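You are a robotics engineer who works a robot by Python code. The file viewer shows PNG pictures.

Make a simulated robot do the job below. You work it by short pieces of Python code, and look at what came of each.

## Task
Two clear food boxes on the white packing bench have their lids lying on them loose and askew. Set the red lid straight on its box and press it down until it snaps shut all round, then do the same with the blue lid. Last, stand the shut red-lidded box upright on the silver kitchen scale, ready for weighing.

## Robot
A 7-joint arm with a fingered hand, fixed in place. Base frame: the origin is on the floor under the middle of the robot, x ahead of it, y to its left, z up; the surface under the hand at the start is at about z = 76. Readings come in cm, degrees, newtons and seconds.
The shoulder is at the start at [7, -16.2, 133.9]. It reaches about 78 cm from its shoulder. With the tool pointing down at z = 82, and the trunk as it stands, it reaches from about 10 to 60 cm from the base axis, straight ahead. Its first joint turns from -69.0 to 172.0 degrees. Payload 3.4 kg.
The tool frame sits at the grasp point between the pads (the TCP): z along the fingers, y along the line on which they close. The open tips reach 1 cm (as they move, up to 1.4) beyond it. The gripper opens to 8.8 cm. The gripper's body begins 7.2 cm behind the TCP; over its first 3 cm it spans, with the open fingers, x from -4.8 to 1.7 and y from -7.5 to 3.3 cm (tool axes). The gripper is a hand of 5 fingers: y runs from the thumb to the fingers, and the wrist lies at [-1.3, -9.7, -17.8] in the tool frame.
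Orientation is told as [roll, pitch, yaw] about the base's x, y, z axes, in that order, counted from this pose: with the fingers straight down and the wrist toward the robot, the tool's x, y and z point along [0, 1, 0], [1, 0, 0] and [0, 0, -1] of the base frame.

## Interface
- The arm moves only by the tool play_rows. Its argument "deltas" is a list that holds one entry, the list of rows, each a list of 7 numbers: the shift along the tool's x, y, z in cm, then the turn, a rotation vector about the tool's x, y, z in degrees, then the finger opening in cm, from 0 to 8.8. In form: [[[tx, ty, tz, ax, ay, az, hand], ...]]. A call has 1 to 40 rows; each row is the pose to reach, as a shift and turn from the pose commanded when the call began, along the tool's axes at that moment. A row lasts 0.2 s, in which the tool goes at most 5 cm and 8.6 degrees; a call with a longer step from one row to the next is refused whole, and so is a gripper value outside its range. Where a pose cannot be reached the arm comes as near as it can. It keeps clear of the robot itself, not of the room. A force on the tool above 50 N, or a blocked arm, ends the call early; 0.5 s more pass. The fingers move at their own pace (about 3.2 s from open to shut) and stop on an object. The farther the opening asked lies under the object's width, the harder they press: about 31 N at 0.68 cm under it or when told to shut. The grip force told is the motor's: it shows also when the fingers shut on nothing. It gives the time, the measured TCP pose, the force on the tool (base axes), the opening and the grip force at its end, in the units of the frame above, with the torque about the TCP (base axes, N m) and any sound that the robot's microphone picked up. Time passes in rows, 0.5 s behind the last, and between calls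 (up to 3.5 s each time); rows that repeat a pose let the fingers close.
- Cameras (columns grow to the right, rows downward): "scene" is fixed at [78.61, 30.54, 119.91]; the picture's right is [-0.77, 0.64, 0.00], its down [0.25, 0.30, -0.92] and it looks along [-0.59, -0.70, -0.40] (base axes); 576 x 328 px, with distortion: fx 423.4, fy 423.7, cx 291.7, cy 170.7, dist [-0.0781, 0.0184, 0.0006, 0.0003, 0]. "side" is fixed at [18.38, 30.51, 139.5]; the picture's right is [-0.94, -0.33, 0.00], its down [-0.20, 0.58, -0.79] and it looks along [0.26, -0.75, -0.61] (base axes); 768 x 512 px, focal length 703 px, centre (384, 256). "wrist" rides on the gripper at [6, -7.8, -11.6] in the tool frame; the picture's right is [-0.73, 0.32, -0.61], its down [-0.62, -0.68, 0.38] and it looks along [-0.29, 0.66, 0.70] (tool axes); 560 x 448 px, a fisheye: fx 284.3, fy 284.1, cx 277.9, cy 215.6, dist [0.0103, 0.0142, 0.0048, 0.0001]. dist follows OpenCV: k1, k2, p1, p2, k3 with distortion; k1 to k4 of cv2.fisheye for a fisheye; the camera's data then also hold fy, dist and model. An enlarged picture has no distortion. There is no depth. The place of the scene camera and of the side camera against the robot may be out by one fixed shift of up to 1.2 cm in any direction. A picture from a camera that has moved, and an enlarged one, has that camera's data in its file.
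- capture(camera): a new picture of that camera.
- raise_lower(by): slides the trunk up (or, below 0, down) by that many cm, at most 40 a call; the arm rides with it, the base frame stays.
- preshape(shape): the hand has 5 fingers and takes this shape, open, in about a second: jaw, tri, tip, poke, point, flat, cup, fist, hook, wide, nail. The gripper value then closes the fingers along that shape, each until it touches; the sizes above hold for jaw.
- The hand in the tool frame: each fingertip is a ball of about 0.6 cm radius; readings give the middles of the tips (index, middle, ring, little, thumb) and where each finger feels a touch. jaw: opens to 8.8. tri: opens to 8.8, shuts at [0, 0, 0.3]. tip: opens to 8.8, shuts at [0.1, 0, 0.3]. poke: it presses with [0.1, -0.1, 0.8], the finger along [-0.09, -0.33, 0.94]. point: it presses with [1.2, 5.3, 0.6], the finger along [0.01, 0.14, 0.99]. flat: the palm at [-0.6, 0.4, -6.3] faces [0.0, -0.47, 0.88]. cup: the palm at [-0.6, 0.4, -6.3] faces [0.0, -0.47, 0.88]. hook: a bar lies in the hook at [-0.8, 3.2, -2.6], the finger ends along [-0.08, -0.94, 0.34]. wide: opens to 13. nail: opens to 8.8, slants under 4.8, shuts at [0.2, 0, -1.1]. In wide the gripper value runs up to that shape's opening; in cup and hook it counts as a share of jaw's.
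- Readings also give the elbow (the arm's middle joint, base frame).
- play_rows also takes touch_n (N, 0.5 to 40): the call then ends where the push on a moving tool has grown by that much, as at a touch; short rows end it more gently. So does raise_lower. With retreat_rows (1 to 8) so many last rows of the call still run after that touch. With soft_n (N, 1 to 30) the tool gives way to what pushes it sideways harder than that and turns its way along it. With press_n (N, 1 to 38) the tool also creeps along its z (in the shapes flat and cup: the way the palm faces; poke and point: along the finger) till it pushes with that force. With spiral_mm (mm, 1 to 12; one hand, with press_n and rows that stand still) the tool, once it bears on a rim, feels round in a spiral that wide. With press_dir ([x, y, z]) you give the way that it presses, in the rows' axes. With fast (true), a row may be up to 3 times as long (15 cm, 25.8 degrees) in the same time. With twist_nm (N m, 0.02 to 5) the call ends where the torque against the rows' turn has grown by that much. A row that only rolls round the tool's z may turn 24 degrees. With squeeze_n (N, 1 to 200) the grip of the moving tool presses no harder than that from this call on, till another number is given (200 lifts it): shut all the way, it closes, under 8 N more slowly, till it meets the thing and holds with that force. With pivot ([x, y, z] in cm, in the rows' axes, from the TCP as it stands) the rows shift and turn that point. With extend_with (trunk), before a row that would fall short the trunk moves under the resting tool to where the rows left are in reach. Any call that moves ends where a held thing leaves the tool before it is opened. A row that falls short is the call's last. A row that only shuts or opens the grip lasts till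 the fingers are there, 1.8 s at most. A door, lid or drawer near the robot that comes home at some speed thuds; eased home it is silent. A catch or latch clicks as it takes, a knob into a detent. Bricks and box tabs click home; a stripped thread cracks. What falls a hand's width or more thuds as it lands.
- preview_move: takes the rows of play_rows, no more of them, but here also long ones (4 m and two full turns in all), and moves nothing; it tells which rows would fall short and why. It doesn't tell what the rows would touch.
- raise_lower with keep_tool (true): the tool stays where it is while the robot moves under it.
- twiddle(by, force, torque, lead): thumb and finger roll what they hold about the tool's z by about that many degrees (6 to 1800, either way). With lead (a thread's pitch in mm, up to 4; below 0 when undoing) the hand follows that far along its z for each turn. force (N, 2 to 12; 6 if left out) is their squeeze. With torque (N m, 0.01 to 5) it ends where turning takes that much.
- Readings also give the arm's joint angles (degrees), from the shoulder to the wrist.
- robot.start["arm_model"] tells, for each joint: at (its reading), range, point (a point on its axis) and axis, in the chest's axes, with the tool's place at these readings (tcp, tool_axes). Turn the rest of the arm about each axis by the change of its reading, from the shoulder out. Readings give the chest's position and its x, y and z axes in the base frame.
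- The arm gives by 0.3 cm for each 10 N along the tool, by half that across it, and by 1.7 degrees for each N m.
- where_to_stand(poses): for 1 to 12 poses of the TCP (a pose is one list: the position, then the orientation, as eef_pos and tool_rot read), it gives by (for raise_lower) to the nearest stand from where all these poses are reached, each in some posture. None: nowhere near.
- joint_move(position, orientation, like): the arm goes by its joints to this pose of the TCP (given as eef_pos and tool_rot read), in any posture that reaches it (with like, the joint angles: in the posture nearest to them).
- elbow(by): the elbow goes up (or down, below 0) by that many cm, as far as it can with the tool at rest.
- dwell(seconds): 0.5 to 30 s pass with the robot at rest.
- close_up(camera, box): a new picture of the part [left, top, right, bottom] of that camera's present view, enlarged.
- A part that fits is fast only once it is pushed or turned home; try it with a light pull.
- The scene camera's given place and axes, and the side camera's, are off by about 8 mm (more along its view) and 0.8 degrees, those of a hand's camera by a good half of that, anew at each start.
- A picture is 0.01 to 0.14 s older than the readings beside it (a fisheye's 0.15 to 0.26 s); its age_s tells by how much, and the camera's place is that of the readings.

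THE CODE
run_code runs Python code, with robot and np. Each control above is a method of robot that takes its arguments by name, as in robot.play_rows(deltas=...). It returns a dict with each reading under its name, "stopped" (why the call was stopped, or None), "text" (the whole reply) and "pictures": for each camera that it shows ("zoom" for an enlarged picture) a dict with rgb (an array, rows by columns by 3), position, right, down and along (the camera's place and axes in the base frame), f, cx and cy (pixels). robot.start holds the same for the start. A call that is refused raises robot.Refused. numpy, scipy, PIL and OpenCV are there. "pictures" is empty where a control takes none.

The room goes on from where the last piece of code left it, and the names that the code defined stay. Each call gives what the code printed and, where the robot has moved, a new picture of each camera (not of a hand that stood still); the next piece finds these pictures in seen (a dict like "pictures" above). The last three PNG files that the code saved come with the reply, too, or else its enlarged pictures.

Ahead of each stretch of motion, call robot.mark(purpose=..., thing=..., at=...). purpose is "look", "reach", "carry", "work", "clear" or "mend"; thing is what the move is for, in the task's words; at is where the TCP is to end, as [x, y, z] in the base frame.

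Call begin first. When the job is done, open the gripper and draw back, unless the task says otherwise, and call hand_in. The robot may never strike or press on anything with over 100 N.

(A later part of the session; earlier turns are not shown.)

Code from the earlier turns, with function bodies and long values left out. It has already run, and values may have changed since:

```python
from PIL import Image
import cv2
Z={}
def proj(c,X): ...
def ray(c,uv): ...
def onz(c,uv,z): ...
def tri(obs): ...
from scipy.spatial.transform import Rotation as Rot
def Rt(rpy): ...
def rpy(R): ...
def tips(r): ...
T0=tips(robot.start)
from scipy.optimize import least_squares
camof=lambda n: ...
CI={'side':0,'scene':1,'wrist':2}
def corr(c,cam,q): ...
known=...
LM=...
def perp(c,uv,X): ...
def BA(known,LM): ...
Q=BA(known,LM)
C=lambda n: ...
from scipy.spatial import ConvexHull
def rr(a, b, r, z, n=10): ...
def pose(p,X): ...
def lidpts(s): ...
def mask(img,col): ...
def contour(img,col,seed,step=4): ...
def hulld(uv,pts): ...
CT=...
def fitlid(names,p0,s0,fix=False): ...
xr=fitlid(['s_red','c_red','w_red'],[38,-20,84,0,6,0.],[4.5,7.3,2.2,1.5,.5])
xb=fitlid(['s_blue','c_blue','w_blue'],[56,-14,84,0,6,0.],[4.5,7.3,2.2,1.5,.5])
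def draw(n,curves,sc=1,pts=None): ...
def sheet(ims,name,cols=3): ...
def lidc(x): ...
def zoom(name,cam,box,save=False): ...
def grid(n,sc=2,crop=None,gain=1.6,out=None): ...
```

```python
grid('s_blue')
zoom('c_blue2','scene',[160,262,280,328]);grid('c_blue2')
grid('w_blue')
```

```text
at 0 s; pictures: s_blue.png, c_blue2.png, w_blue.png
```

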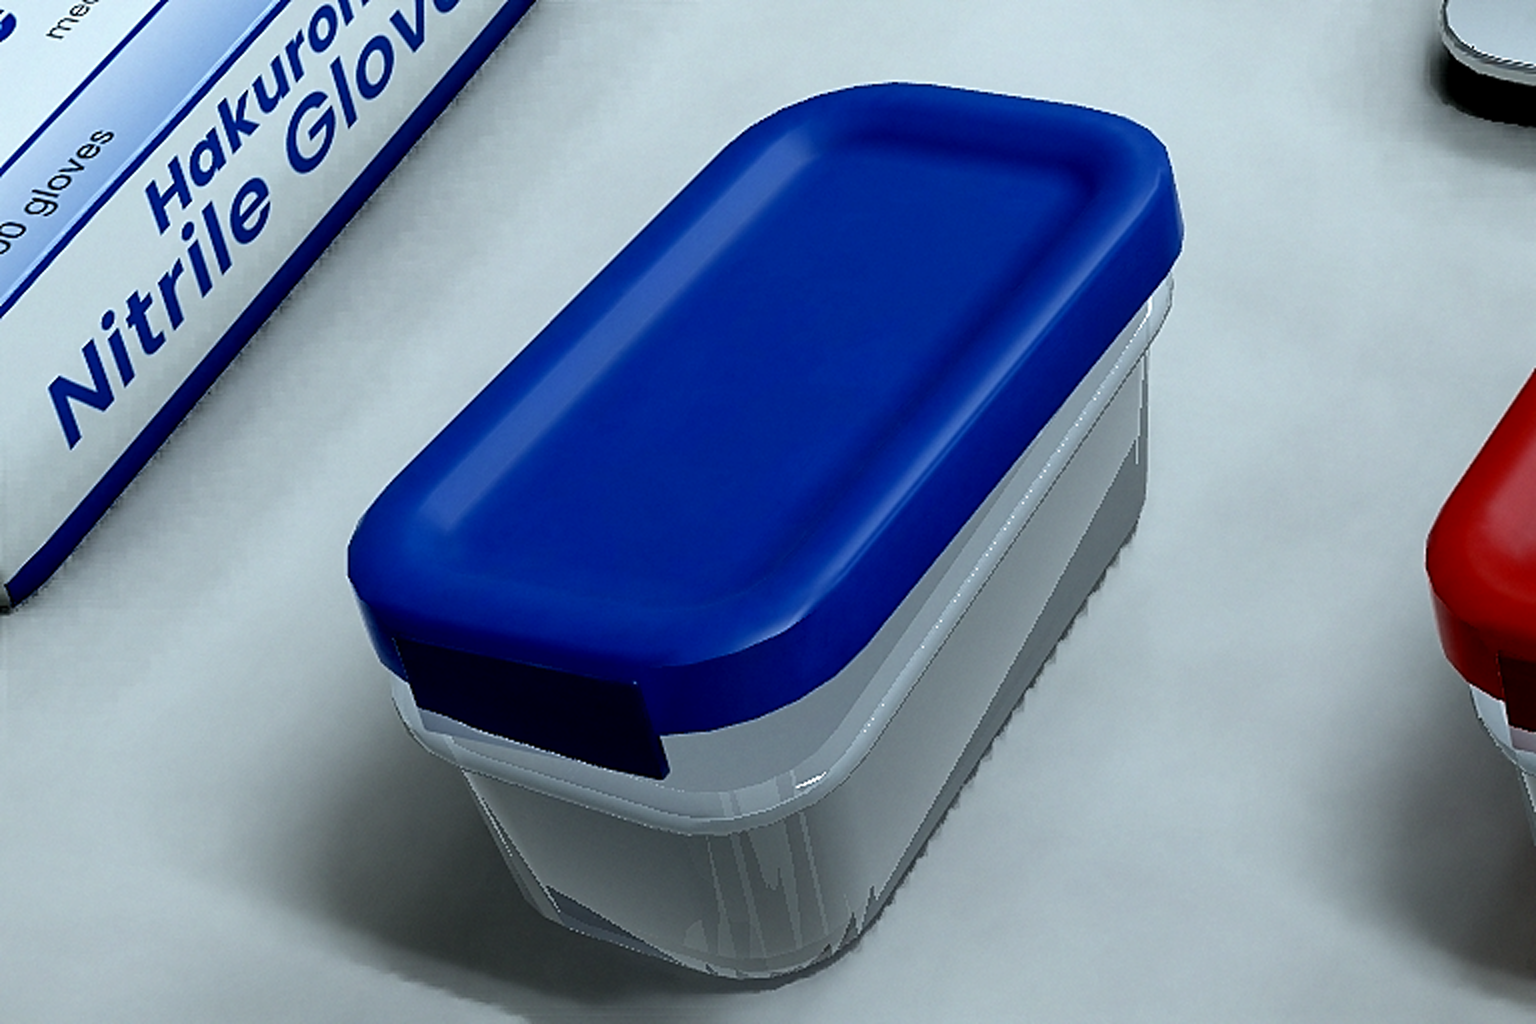

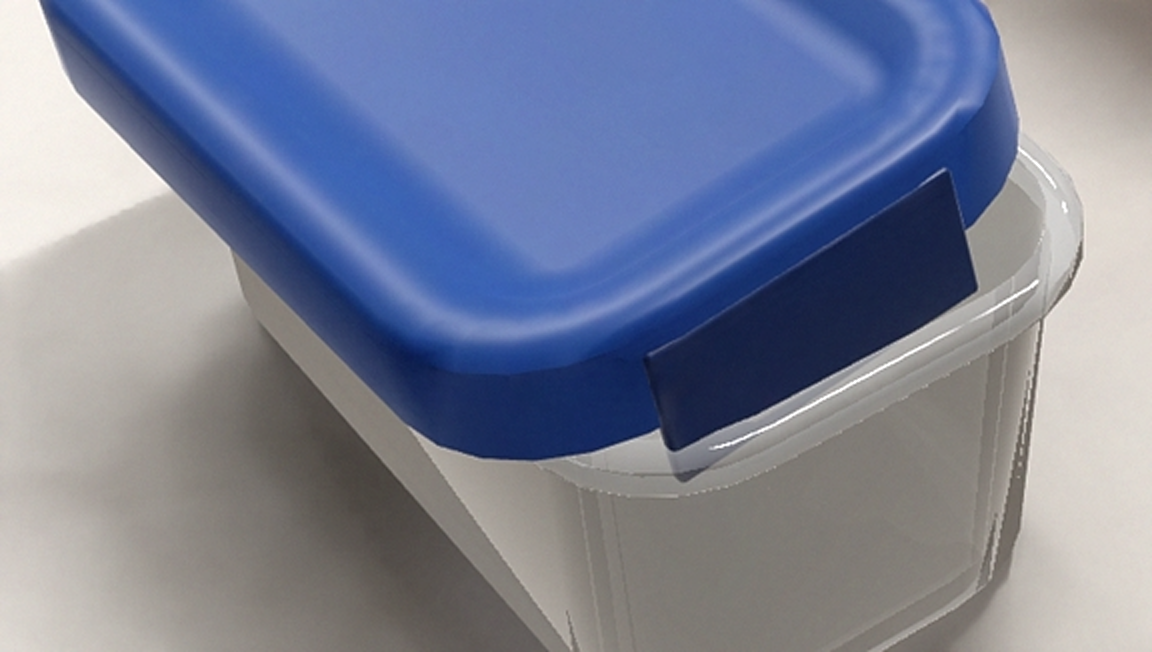

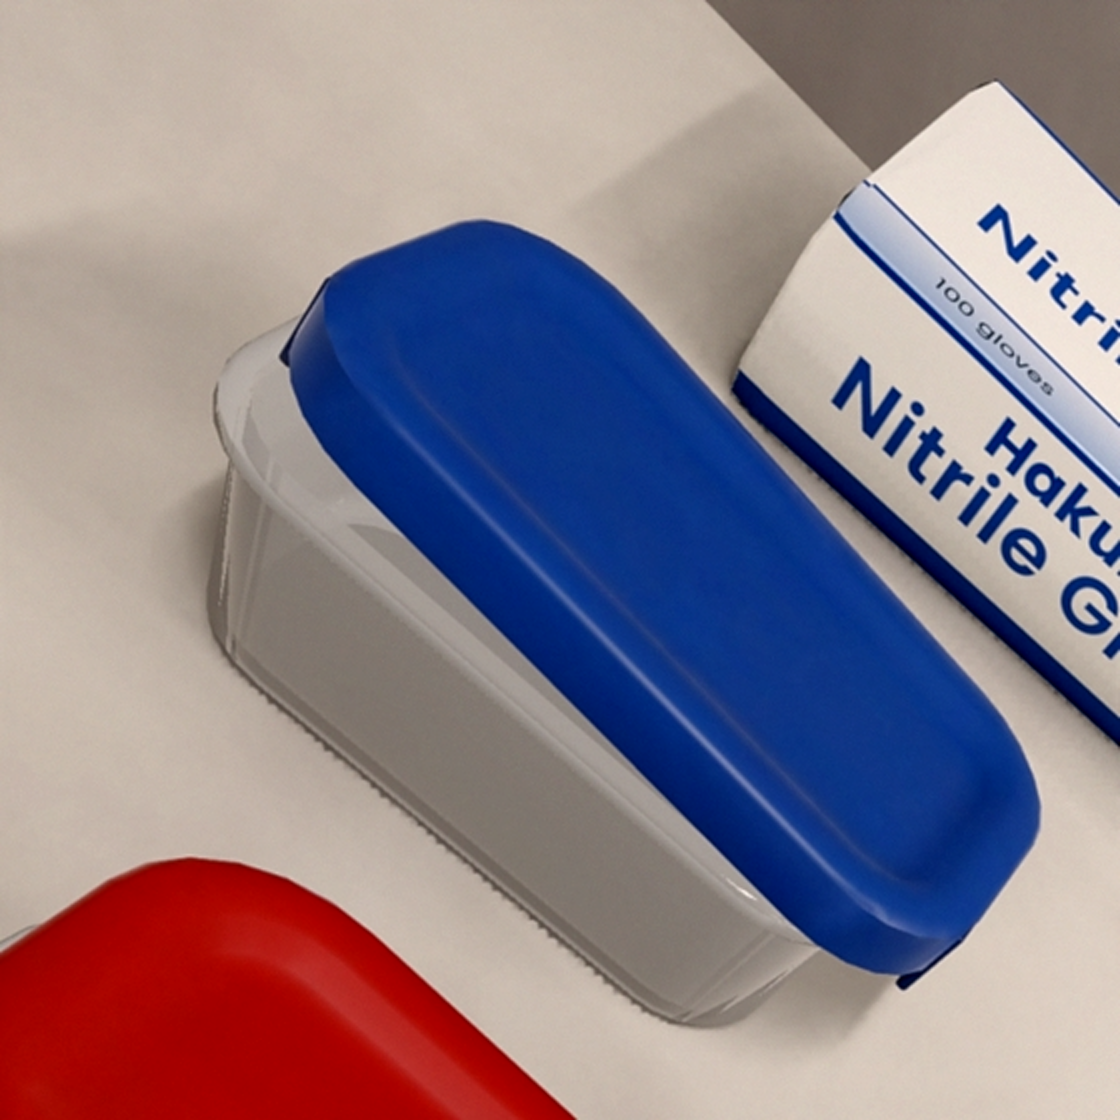

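```python
h2=lambda L:(np.array(L,float)+.5)/2-.5
RIM={'red':{'s_red2':h2([(198,360),(214,420),(270,492),(370,547),(600,615),(800,672),(900,686),(1000,678),(1100,628),(1150,575),(1188,512),(1300,240),(1398,5)]),
 'c_red2':h2([(575,326),(640,349),(720,355),(800,337),(950,268),(1030,228),(1066,190),(1074,150),(1055,107),(1015,76)]),
 'w_red':h2([(370,235),(300,281),(200,353),(168,387),(152,445),(165,492),(200,532),(400,667),(600,807),(720,886),(765,899)]),
 's_red':np.array([(564,140),(560,162),(541,207)],float)},
 'blue':{'s_blue':h2([(391,690),(403,724),(440,760),(550,797),(660,829),(720,836),(790,820),(850,778),(1000,560),(1140,360),(1168,315),(1173,285)]),
 'c_blue2':h2([(545,469),(600,492),(670,498),(750,475),(900,395),(1040,318),(1078,270),(1084,225),(1068,178),(1025,137)]),
 'w_blue':h2([(290,323),(240,349),(218,385),(215,420),(232,463),(270,503),(500,701),(700,875),(760,924),(805,943)])}}
BOT={'red':{'s_red2':h2([(358,768),(390,810),(450,853),(600,900),(780,957),(860,969),(950,958),(1020,928),(1075,878),(1105,830),(1270,440),(1425,65)]),
 'c_red2':h2([(172,275),(200,306),(400,451),(570,577),(630,609),(700,619),(770,608),(880,553),(960,510)]),
 'w_red':h2([(203,588),(235,622),(400,732),(600,866),(660,901),(700,906)])},
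 'blue':{'s_blue':h2([(535,910),(570,930),(690,972),(760,990),(820,970),(870,925),(1000,732),(1130,540)]),
 'c_blue2':h2([(247,305),(270,333),(400,476),(550,642),(900,636),(975,594),(1010,560)]),
 'w_blue':h2([(212,630),(240,672),(450,843),(640,1000),(680,1023),(725,1025),(760,1008)])}}
LIDV={'red':['s_red','c_red','w_red'],'blue':['s_blue','c_blue','w_blue']}
def lidm(s):
    a,b,r,h,d=s
    return np.vstack([rr(a,b,r,-h),rr(a-d,b-d,r-d,0)])
def bpose(b,X): return pose(np.array([b[0],b[1],0,0,0,b[2]]),X)
X0=np.array([tri([(C(n),uv) for n,uv in l])[0] for l in LM])
def unpack(p): return p[:18],p[18:24],p[24:30],p[30:35],p[35:38],p[38:41],p[41:49],p[49:].reshape(-1,3)
def res(p):
    q,lr,lb,ls,br,bb,bs,X=unpack(p);r=[]
    cams={n:corr(Z[n],camof(n),q) for n in Z}
    for n,uv,P in known: r+=list(perp(cams[n],uv,P)/0.1)
    for l,P in zip(LM,X):
        for n,uv in l: r+=list(perp(cams[n],uv,P)/0.05)
    r+=list(q/np.array([.8,.8,1,.6,.6,.6]*2+[.3,.3,.4,.35,.35,.35]))
    r+=[(X[9,2]-bs[7])/.1,(X[11,2]-bs[7])/.05]
    for col,l,b in [('red',lr,br),('blue',lb,bb)]:
        sc=lambda c:((l[:3]-c['position'])@c['along'])/c['f']
        for n in LIDV[col]:
            c=cams[n];e=(hulld(proj(c,pose(l,lidm(ls))),CT[n][::5])+.5)*sc(c)/.07
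            r+=list(np.sign(e)*np.sqrt(np.log1p(e*e)))
        rim=bpose(b,np.vstack([rr(*bs[:3],bs[3]),rr(*bs[:3],bs[3]-.25)]));bot=bpose(b,rr(*bs[4:7],bs[7]))
        for n,pts in RIM[col].items(): r+=list(hulld(proj(cams[n],rim),pts)*sc(cams[n])/.05)
        for n,pts in BOT[col].items(): r+=list(hulld(proj(cams[n],bot),pts)*sc(cams[n])/.06)
    return np.array(r)
p0=np.r_[Q,xr[:6],xb[:6],[4.8,8.35,2.9,1.6,.05],[37,-20,-4],[55,-14,-4],[4.5,8,2.6,82,3.6,7.2,2,76.1],X0.ravel()]
s=least_squares(res,p0,loss='soft_l1',max_nfev=40)
Q,LR,LB,LS,BR,BB,BS,XL=unpack(s.x)
print(Q.reshape(3,6));print('lids',LR,LB,LS);print('boxes',BR,BB,BS);print(XL);print(np.sqrt(np.mean(s.fun**2)))
def lidc(x): 
    a,b,r,h,d=LS;return [(pose(x,rr(a,b,r,-h)),(0,255,0)),(pose(x,rr(a-d,b-d,r-d,0)),(0,255,255))]
def boxc(b): return [(bpose(b,rr(*BS[:3],BS[3])),(255,255,0)),(bpose(b,rr(*BS[4:7],BS[7])),(255,0,255))]
sheet([draw(n,lidc(LR if 'red' in n else LB)+boxc(BR if 'red' in n else BB)) for n in ['s_red','s_blue','w_red','w_blue','c_red','c_blue']],'fit.png',2)
```

```text
[[-0.424  0.809  0.962  0.257 -0.174 -0.066]
 [-0.027  0.187  1.345 -0.62  -0.576  0.23 ]
 [ 0.028 -0.137 -0.737  0.041 -0.113  0.073]]
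lids [ 37.89  -21.285  83.758   5.246   7.574  -0.064] [ 55.656 -15.503  83.743   5.135   7.285  -0.214] [ 4.756  8.295  2.912  1.551 -0.017]
boxes [ 37.082 -20.15   -0.392] [ 54.84  -14.344   0.002] [ 4.439  7.995  2.523 82.104  3.53   7.034  2.022 76.581]
[[ 32.844 -47.817  78.452]
 [ 31.51  -45.405  78.254]
 [ 33.816 -45.241  78.26 ]
 [ 31.088 -39.486  78.281]
 [ 33.413 -39.552  78.115]
 [ 71.659 -30.944  82.775]
 [ 73.738 -30.85   82.872]
 [ 70.72  -10.421  82.622]
 [ 72.699 -10.184  82.838]
 [ 70.81  -10.399  76.528]
 [ 83.082 -30.348  82.831]
 [ 63.306 -35.595  76.52 ]
 [ 40.352 -12.994  83.809]
 [ 35.513 -13.006  84.371]
 [ 35.296 -12.832  82.329]
 [ 58.055  -7.151  83.843]
 [ 53.258  -7.228  84.342]
 [ 53.071  -6.989  82.402]]
0.6857786065591978
at 0 s; pictures: fit.png
```

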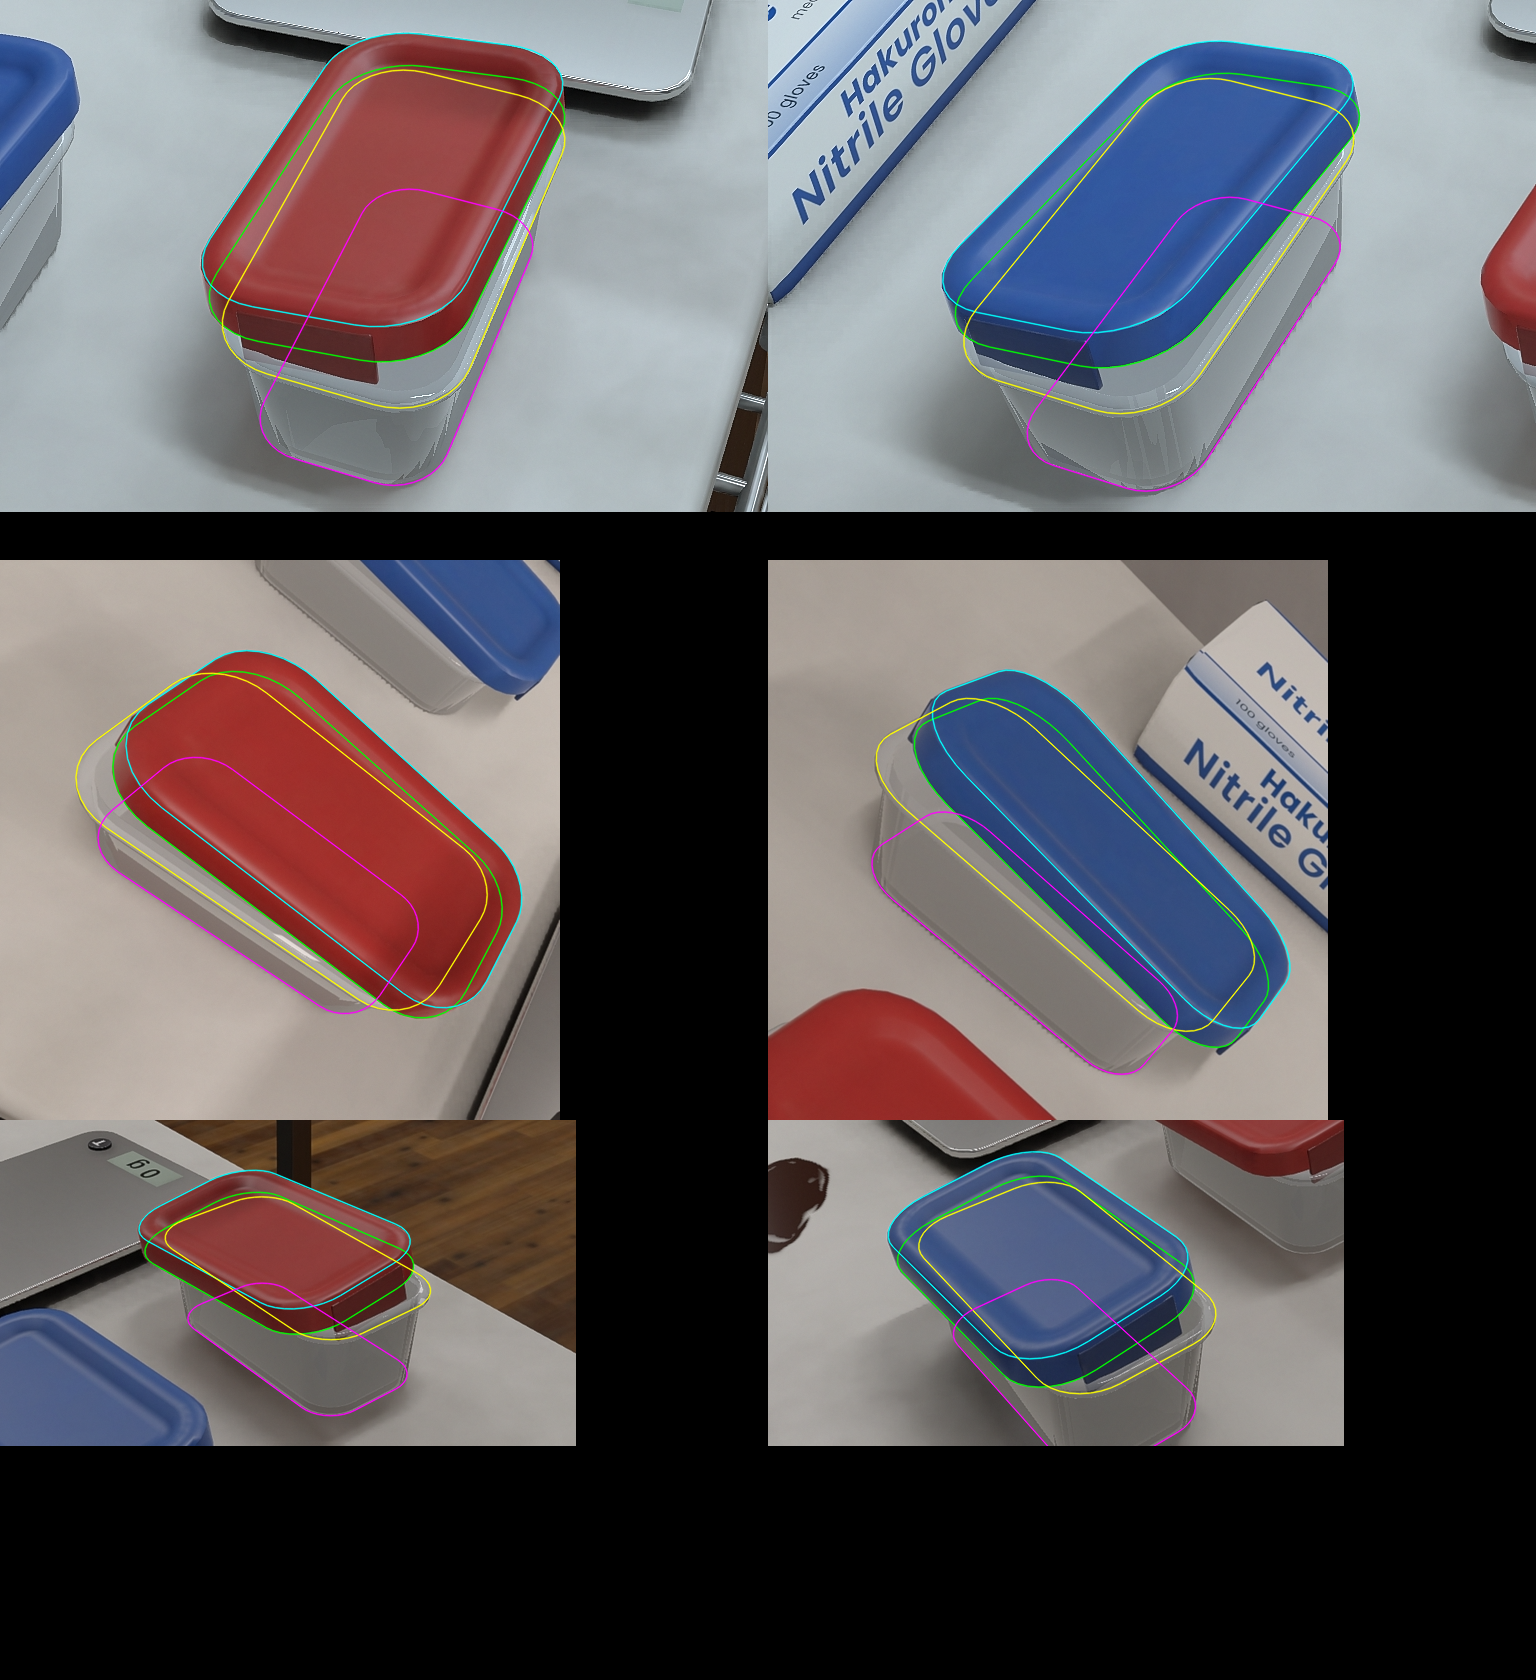

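```python
from scipy.interpolate import CubicSpline, PchipInterpolator
last=robot.start
def show(r):
    global last; last=r; print(r['text']); return r
def rows_for(way,T,base=None,hold=0):
    """way: list of (pos, rpy, opening); smooth path through them over T seconds"""
    p0=np.array(last['eef_pos'] if base is None else base[0],float);Ra=Rt(last['tool_rot'] if base is None else base[1])
    K=[np.r_[0,0,0,0,0,0,G]]
    for p,o,g in way:
        K.append(np.r_[Ra.T@(np.array(p,float)-p0),np.degrees(Rot.from_matrix(Ra.T@Rt(o)).as_rotvec()),g])
    K=np.array(K);d=np.diff(K,axis=0)
    L=np.r_[0,np.cumsum(np.sqrt((d[:,:3]**2).sum(1)+(0.25*d[:,3:6]**2).sum(1)*.25)+1e-3)];L/=L[-1]
    f=PchipInterpolator(L,K);n=int(round(T/.2));t=np.arange(1,n+1)/n;u=(1-np.cos(np.pi*t))/2
    R_=f(u);R_=np.vstack([R_]+[R_[-1:]]*hold)
    return [np.round(R_,3).tolist()]
def go(way,T,base=None,hold=0,**k):
    global G
    r=robot.play_rows(deltas=rows_for(way,T,base,hold),**k);G=way[-1][2];return show(r)
G=8.8
print(robot.preview_move(deltas=rows_for([([37.8,-21,83],[5.2,7.5,0],8.8),([37,-20,82],[0,0,0],8.8),([45,-18,90],[0,0,0],8.8),([55.6,-15.2,83],[5.2,7.5,0],8.8),([54.8,-8,82],[0,0,0],8.8),([58,-8,82],[0,0,0],8.8),([42,-43,84],[0,0,0],8.8)],7))['text'])
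print(robot.where_to_stand(poses=[[37.8,-21,83,5.2,7.5,0],[55.6,-15.2,83,5.2,7.5,0],[58,-8,82,0,0,0],[42,-43,84,0,0,0]])['text'])
print(onz(C('s_scale'),[(185,60),(730,146),(650,440),(30,325),(156,190)],78.25))
```

```text
every row is in reach
fingertips at the last pose, as now bent (base frame): [[46.9, -42.4, 83.9], [47.0, -43.8, 83.8], [47.0, -45.2, 84.1], [46.8, -46.5, 85.7], [37.0, -42.9, 84.0]]
by: -20.0
[[ 51.795 -49.227  78.25 ]
 [ 30.65  -50.72   78.25 ]
 [ 29.693 -34.144  78.25 ]
 [ 51.031 -32.747  78.25 ]
 [ 49.781 -41.184  78.25 ]]
at 0 s; pictures: scene, wrist, side
```

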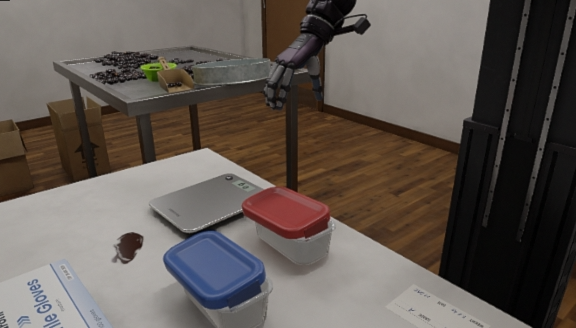

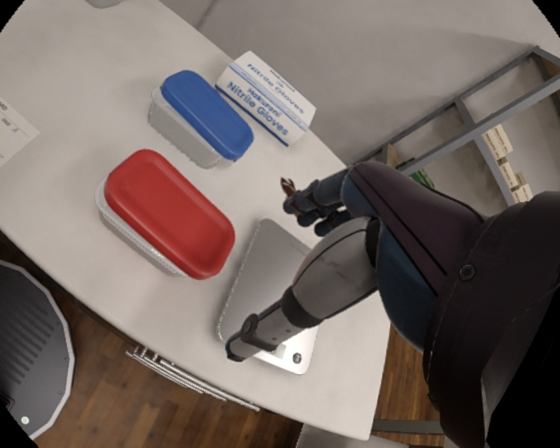

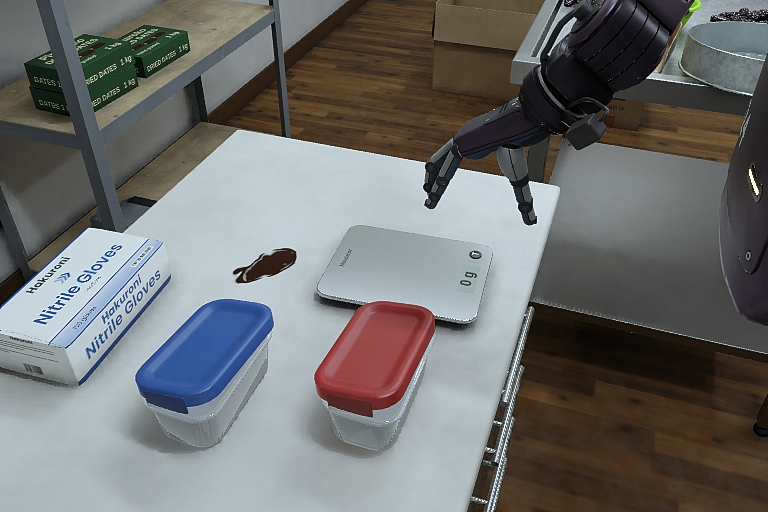

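```python
gr=pose(LR,np.array([[0,0.45,-0.8]]))[0];pre=pose(LR,np.array([[0,0.45,1.8]]))[0];print(gr,pre)
robot.mark(purpose='reach',thing='red lid',at=gr.round(1).tolist())
show(robot.preshape(shape='wide'));G=13
show(robot.raise_lower(by=-8))
r=go([(pre+[-2,-1.6,2],[4,6,0],12),(pre,LR[3:6],11.5)],1.8)
zoom('s1','side',[290,230,460,460]);zoom('c1','scene',[215,140,360,275])
```

```text
[ 37.791 -20.764  83.009] [ 38.132 -21.002  85.575]
time: 0.9
eef_pos: [29.01, -27.31, 99.72]
tool_rot: [0.1, -0.1, 0.0]
ft_force: [0.1, -0.7, -0.3]
wrist_torque: [0.0, -0.01, -0.02]
opening: 11.97
grasp_force: 0.1
shape: wide
fingertips: [[0.51, 6.87, -0.81], [-0.87, 7.04, -1.03], [-2.29, 6.86, -1.18], [-3.81, 6.27, -2.93], [-0.14, -7.0, -1.18]]
joint angles: [-29.4, 93.7, -25.5, 143.3, -2.4, -51.8, 94.8]
elbow: [9.57, -46.79, 133.37]
trunk travel left (down, up): [-82.5, 11.5]
chest position: [-0.11, -0.26, 133.82]
chest axes: [[1.0, 0.0, 0.0002], [0.0, 1.0, 0.0022], [-0.0002, -0.0022, 1.0]]
time: 2.6
eef_pos: [29.21, -27.37, 92.0]
tool_rot: [0.1, -0.1, 0.0]
ft_force: [-0.2, 0.4, 0.6]
wrist_torque: [0.02, 0.02, 0.01]
opening: 12.99
grasp_force: 0.0
shape: wide
fingertips: [[0.58, 7.03, -1.17], [-0.9, 7.16, -1.06], [-2.34, 7.08, -1.36], [-3.91, 6.6, -3.19], [0.17, -7.08, -1.27]]
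joint angles: [-28.7, 93.9, -26.0, 143.4, -2.2, -51.8, 94.9]
elbow: [9.91, -47.25, 125.33]
trunk travel left (down, up): [-74.5, 19.5]
chest position: [0.04, -0.34, 125.92]
chest axes: [[1.0, 0.0, 0.0003], [0.0, 1.0, 0.0021], [-0.0003, -0.0021, 1.0]]
time: 5.3
eef_pos: [38.01, -20.9, 85.31]
tool_rot: [5.0, 7.6, -0.1]
ft_force: [-0.6, 0.3, -0.6]
wrist_torque: [-0.02, 0.01, 0.02]
opening: 11.51
grasp_force: 0.0
shape: wide
fingertips: [[0.53, 6.32, -0.59], [-0.92, 6.44, -0.51], [-2.36, 6.44, -0.9], [-3.71, 6.08, -2.59], [0.0, -6.37, -0.75]]
joint angles: [4.4, 54.5, -34.0, 121.6, 26.6, -65.0, 51.3]
elbow: [10.89, -40.51, 106.92]
joints allow a turn about the tool's z of: [20.0, -210.0]
trunk travel left (down, up): [-74.5, 19.5]
chest position: [0.08, -0.32, 125.92]
chest axes: [[1.0, 0.0, -0.0001], [0.0, 1.0, 0.0019], [0.0001, -0.0019, 1.0]]
at 5 s; pictures: scene, wrist, side, 026_zoom.png, 027_zoom.png
```

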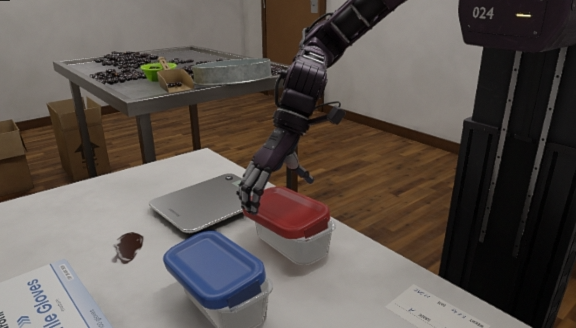

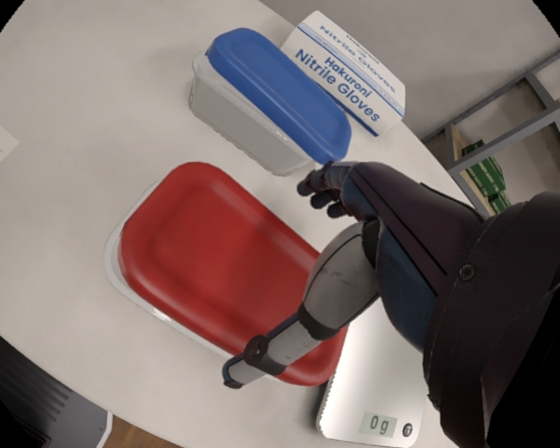

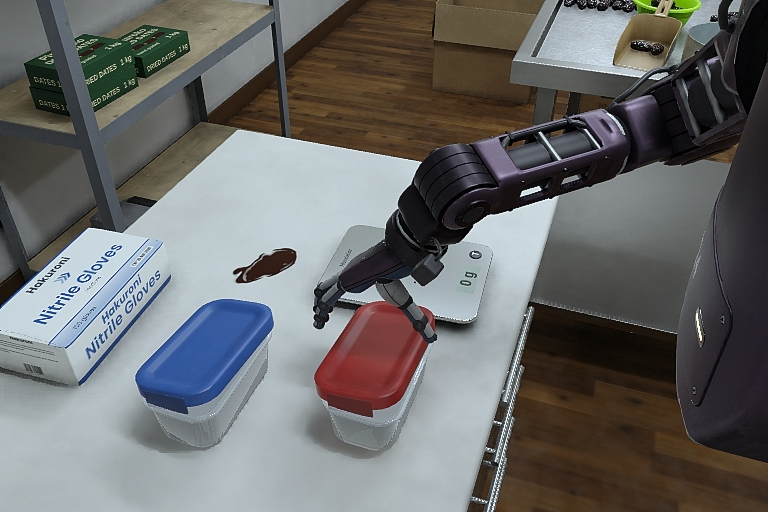

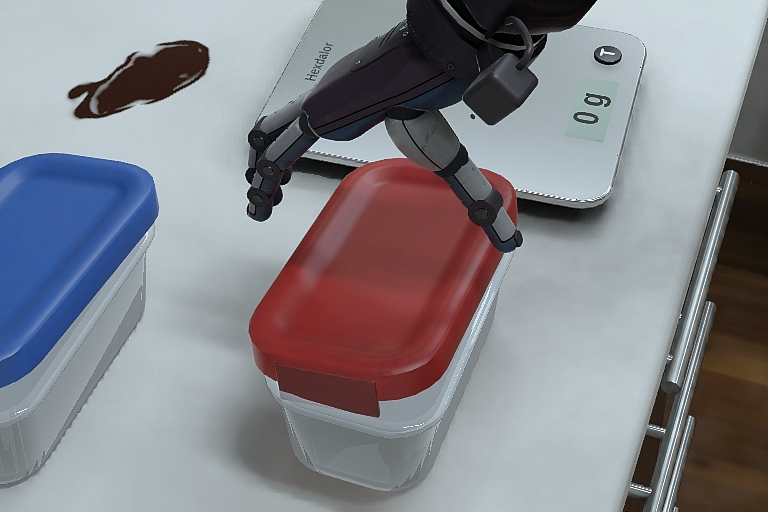

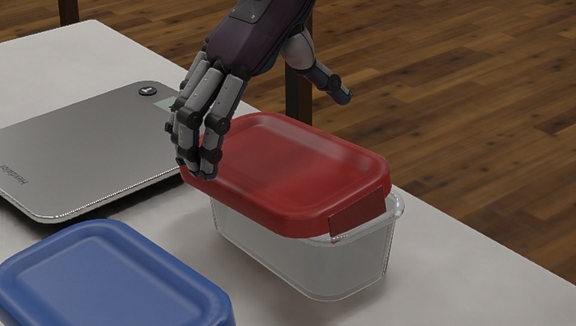

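```python
r1=last;T1=tips(last);print(T1)
Z['w1']=seen['wrist'];zoom('s1h','side',[305,270,445,360]);zoom('c1h','scene',[225,160,325,220])
def circ(X,rad,c): 
    t=np.linspace(0,2*np.pi,24);d=X-c['position'];d/=np.linalg.norm(d);u=np.cross(d,[0,0,1.]);u/=np.linalg.norm(u);v=np.cross(d,u)
    return X+rad*(np.outer(np.cos(t),u)+np.outer(np.sin(t),v))
for n in ['s1h','c1h','w1']:
    Image.fromarray(draw(n,lidc(LR)+boxc(BR)+lidc(LB)+boxc(BB)+[(circ(t,.6,C(n)),(255,128,0)) for t in T1],sc=2)).save(n+'.png')
```

```text
[[ 44.359 -20.435  85.103]
 [ 44.448 -21.872  84.882]
 [ 44.481 -23.341  85.143]
 [ 44.328 -24.833  86.743]
 [ 31.795 -20.955  86.893]]
at 5 s; pictures: s1h.png, c1h.png, w1.png
```

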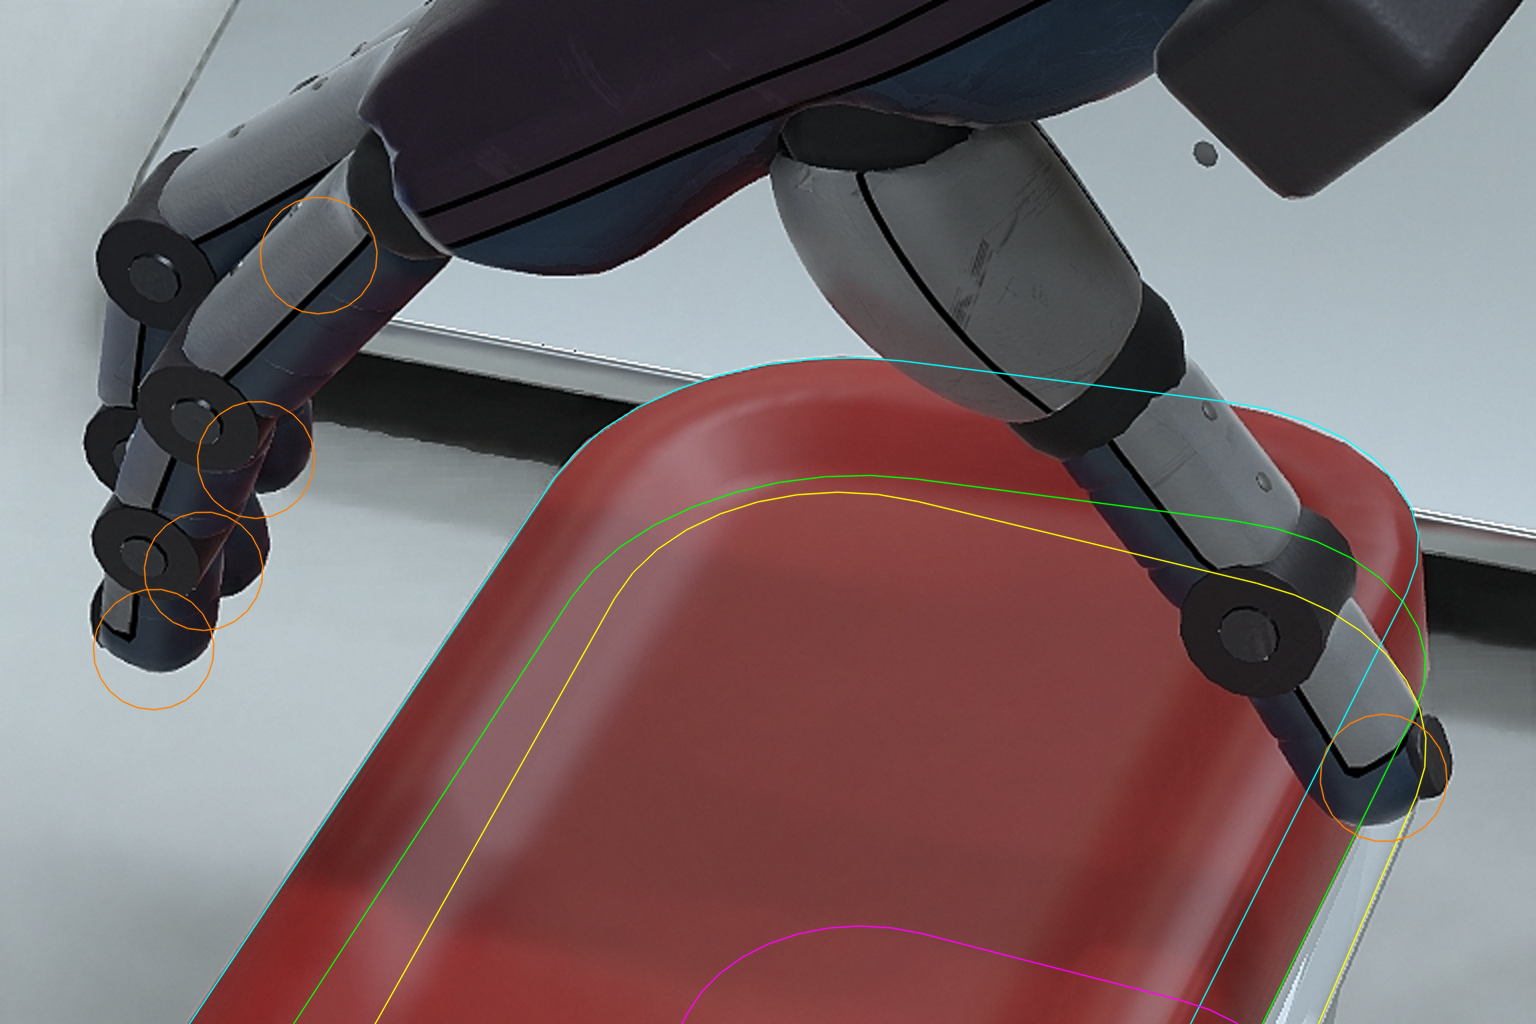

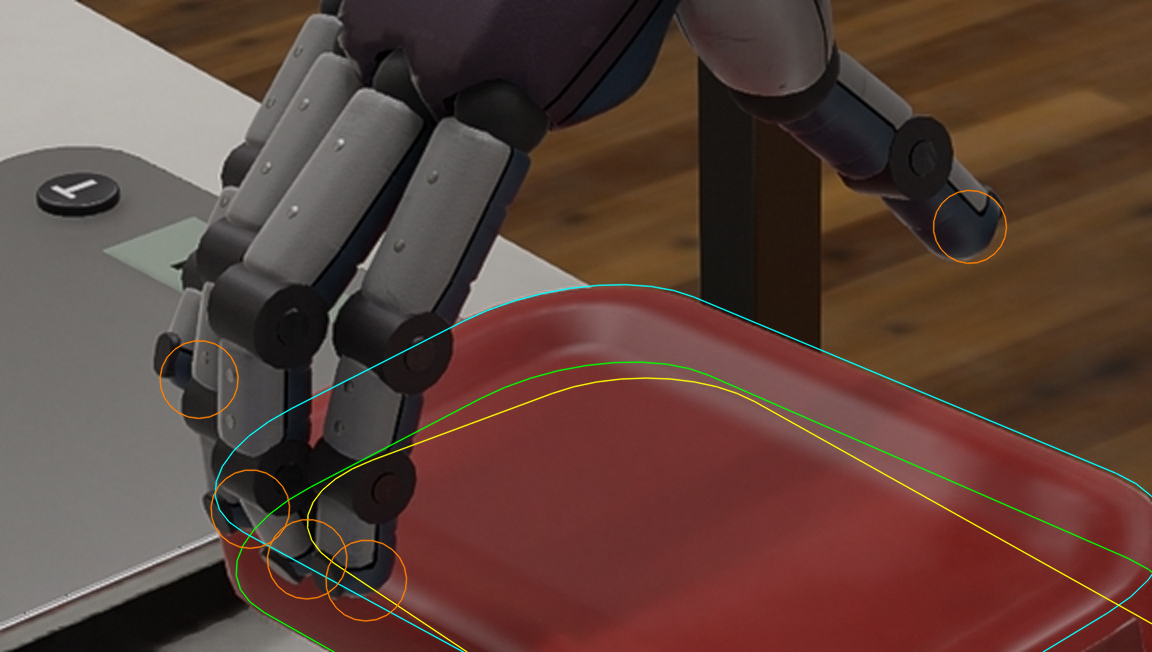

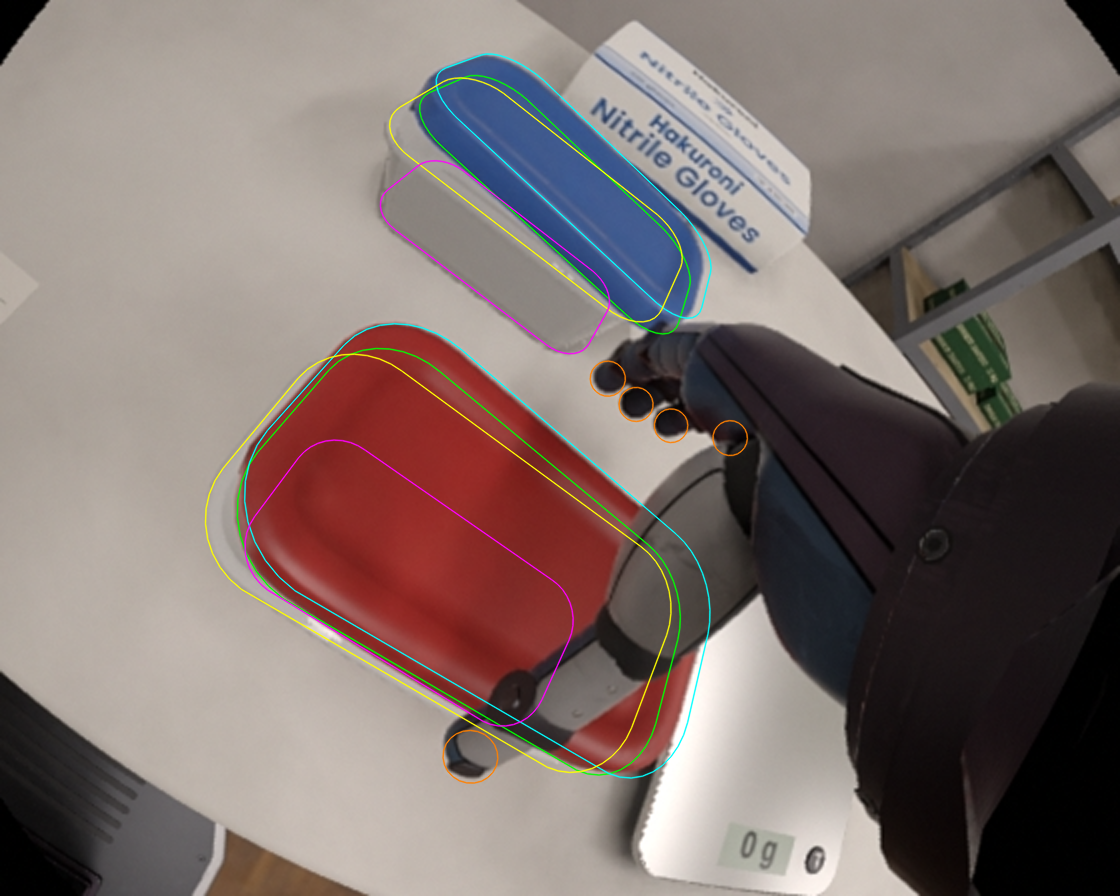

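```python
known+= [('s1h',h2((158,614)),T1[0]),('s1h',h2((212,540)),T1[1]),('s1h',h2((257,435)),T1[2]),('s1h',h2((1372,765)),T1[4]),
 ('c1h',h2((357,562)),T1[0]),('c1h',h2((960,224)),T1[4])]
LM[0].append(('w1',h2((815,860))));LM[1].append(('w1',h2((787,875))));LM[2].append(('w1',h2((795,836))));LM[3].append(('w1',h2((718,863))));LM[4].append(('w1',h2((728,822))))
c=contour(Z['w1']['rgb'],'red',(200,250),2);d=hulld(proj(C('w1'),pose(LR,lidm(LS))),c);c1=c[d>-4.5]
c=contour(Z['w1']['rgb'],'red',(315,365),2);d=hulld(proj(C('w1'),pose(LR,lidm(LS))),c);c2=c[d>-7]
CT['w1']=np.vstack([c1,c2]);LIDV['red'].append('w1')
Z['w1b']=Z['w1'];c=contour(Z['w1']['rgb'],'blue',(280,90),2);CT['w1b']=c[c[:,1]<150];LIDV['blue'].append('w1b')
s=least_squares(res,s.x,loss='soft_l1',max_nfev=40)
Q,LR,LB,LS,BR,BB,BS,XL=unpack(s.x)
print(Q.reshape(3,6));print('lids',LR,LB,LS);print('boxes',BR,BB,BS);print(XL);print(np.sqrt(np.mean(s.fun**2)),s.fun[:30].round(1))
for n in ['w1']:
    Image.fromarray(draw(n,lidc(LR)+boxc(BR)+lidc(LB)+boxc(BB)+[(circ(t,.6,C(n)),(255,128,0)) for t in T1],sc=2)).save(n+'.png')
```

```text
[[-0.187  0.733 -0.08   0.101 -0.366 -0.163]
 [ 0.341  0.072  0.258 -0.815 -0.784 -0.008]
 [ 0.046 -0.103 -1.089  0.092 -0.271 -0.014]]
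lids [ 37.863 -21.137  83.498   5.398   7.599   0.176] [ 55.87  -15.217  83.492   5.22    7.323   0.017] [ 4.841  8.422  2.993  1.534 -0.027]
boxes [ 37.042 -19.998  -0.186] [ 55.037 -14.051   0.21 ] [ 4.515  8.123  2.576 81.873  3.589  7.141  2.058 76.241]
[[ 32.854 -48.194  77.949]
 [ 31.497 -45.739  77.802]
 [ 33.838 -45.546  77.798]
 [ 31.075 -39.672  77.883]
 [ 33.412 -39.711  77.69 ]
 [ 72.208 -30.861  82.451]
 [ 74.32  -30.762  82.547]
 [ 71.158 -10.022  82.355]
 [ 73.168  -9.776  82.572]
 [ 71.249  -9.987  76.167]
 [ 83.8   -30.222  82.5  ]
 [ 63.74  -35.6    76.092]
 [ 40.333 -12.727  83.602]
 [ 35.424 -12.759  84.176]
 [ 35.202 -12.577  82.102]
 [ 58.267  -6.732  83.646]
 [ 53.398  -6.826  84.158]
 [ 53.207  -6.579  82.19 ]]
0.7339314592107115 [-0.8 -0.9 -0.4  0.8  0.7 -0.4 -0.  -0.8 -0.  -0.2  1.8 -2.5  0.5  1.3 -0.2  0.1 -0.7 -0.3  0.7  1.   0.2  0.7  1.   0.2  0.4 -1.2  1.  -0.   0.2
 -1.3]
at 5 s; pictures: w1.png
```

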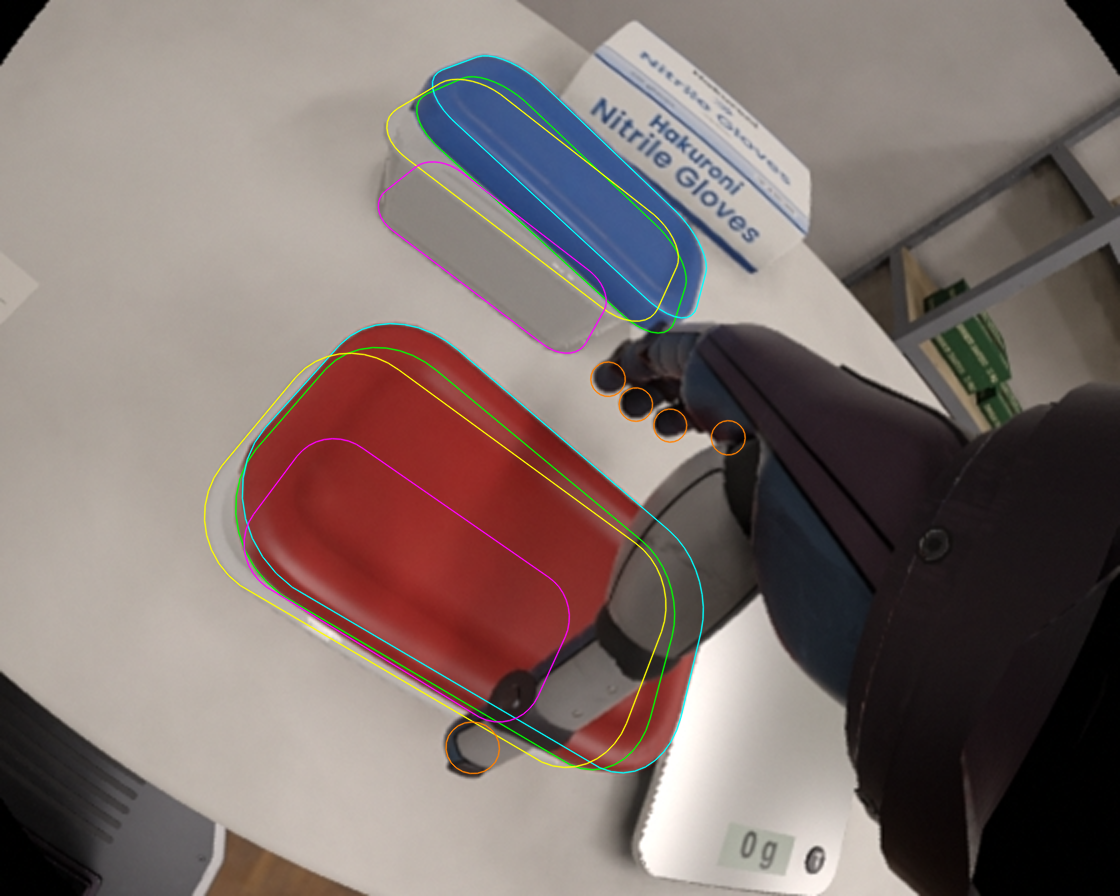

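```python
gr=pose(LR,np.array([[0,0.45,-0.95]]))[0];print(gr)
robot.mark(purpose='reach',thing='red lid',at=gr.round(1).tolist())
rows=rows_for([(gr,[5.3,7.6,0],11.2)],1.0)[0]
rows+= [rows[-1][:6]+[8.5]]*3
show(robot.play_rows(deltas=[rows],squeeze_n=6));G=8.5
def look(tag,col='red'):
    if col=='red': zoom('s'+tag,'side',[290,285,460,460]);zoom('c'+tag,'scene',[225,165,350,275])
    else: zoom('s'+tag,'side',[120,280,290,455]);zoom('c'+tag,'scene',[145,210,295,328])
    Z['w'+tag]=robot.capture(camera='wrist')['pictures']['wrist']
look('2')
```

```text
[ 37.742 -20.6    82.602]
time: 7.8
eef_pos: [37.75, -20.45, 82.81]
tool_rot: [5.5, 7.7, 0.0]
ft_force: [-0.1, -0.6, 4.6]
mean force: [-0.42, 0.43, 3.61]
wrist_torque: [-0.02, 0.0, 0.0]
opening: 9.07
grasp_force: 6.1
shape: wide
fingertips: [[0.51, 5.55, 0.03], [-0.83, 5.38, 0.19], [-2.29, 5.32, -0.07], [-3.58, 4.56, -1.55], [0.05, -5.65, -0.15]]
touch: [[0.63, 4.76, -1.05], [-0.89, 4.82, 0.2], [-2.19, 4.72, -0.31], -, [0.05, -4.93, -0.77]]
joint angles: [3.0, 52.1, -35.2, 117.7, 24.1, -61.6, 50.6]
elbow: [10.56, -39.61, 105.57]
joints allow a turn about the tool's z of: [20.0, -210.0]
trunk travel left (down, up): [-74.5, 19.5]
chest position: [0.03, -0.3, 125.92]
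chest axes: [[1.0, 0.0, 0.0004], [0.0, 1.0, 0.0017], [-0.0004, -0.0017, 1.0]]
at 8 s; pictures: scene, wrist, side, 032_zoom.png, 033_zoom.png
```

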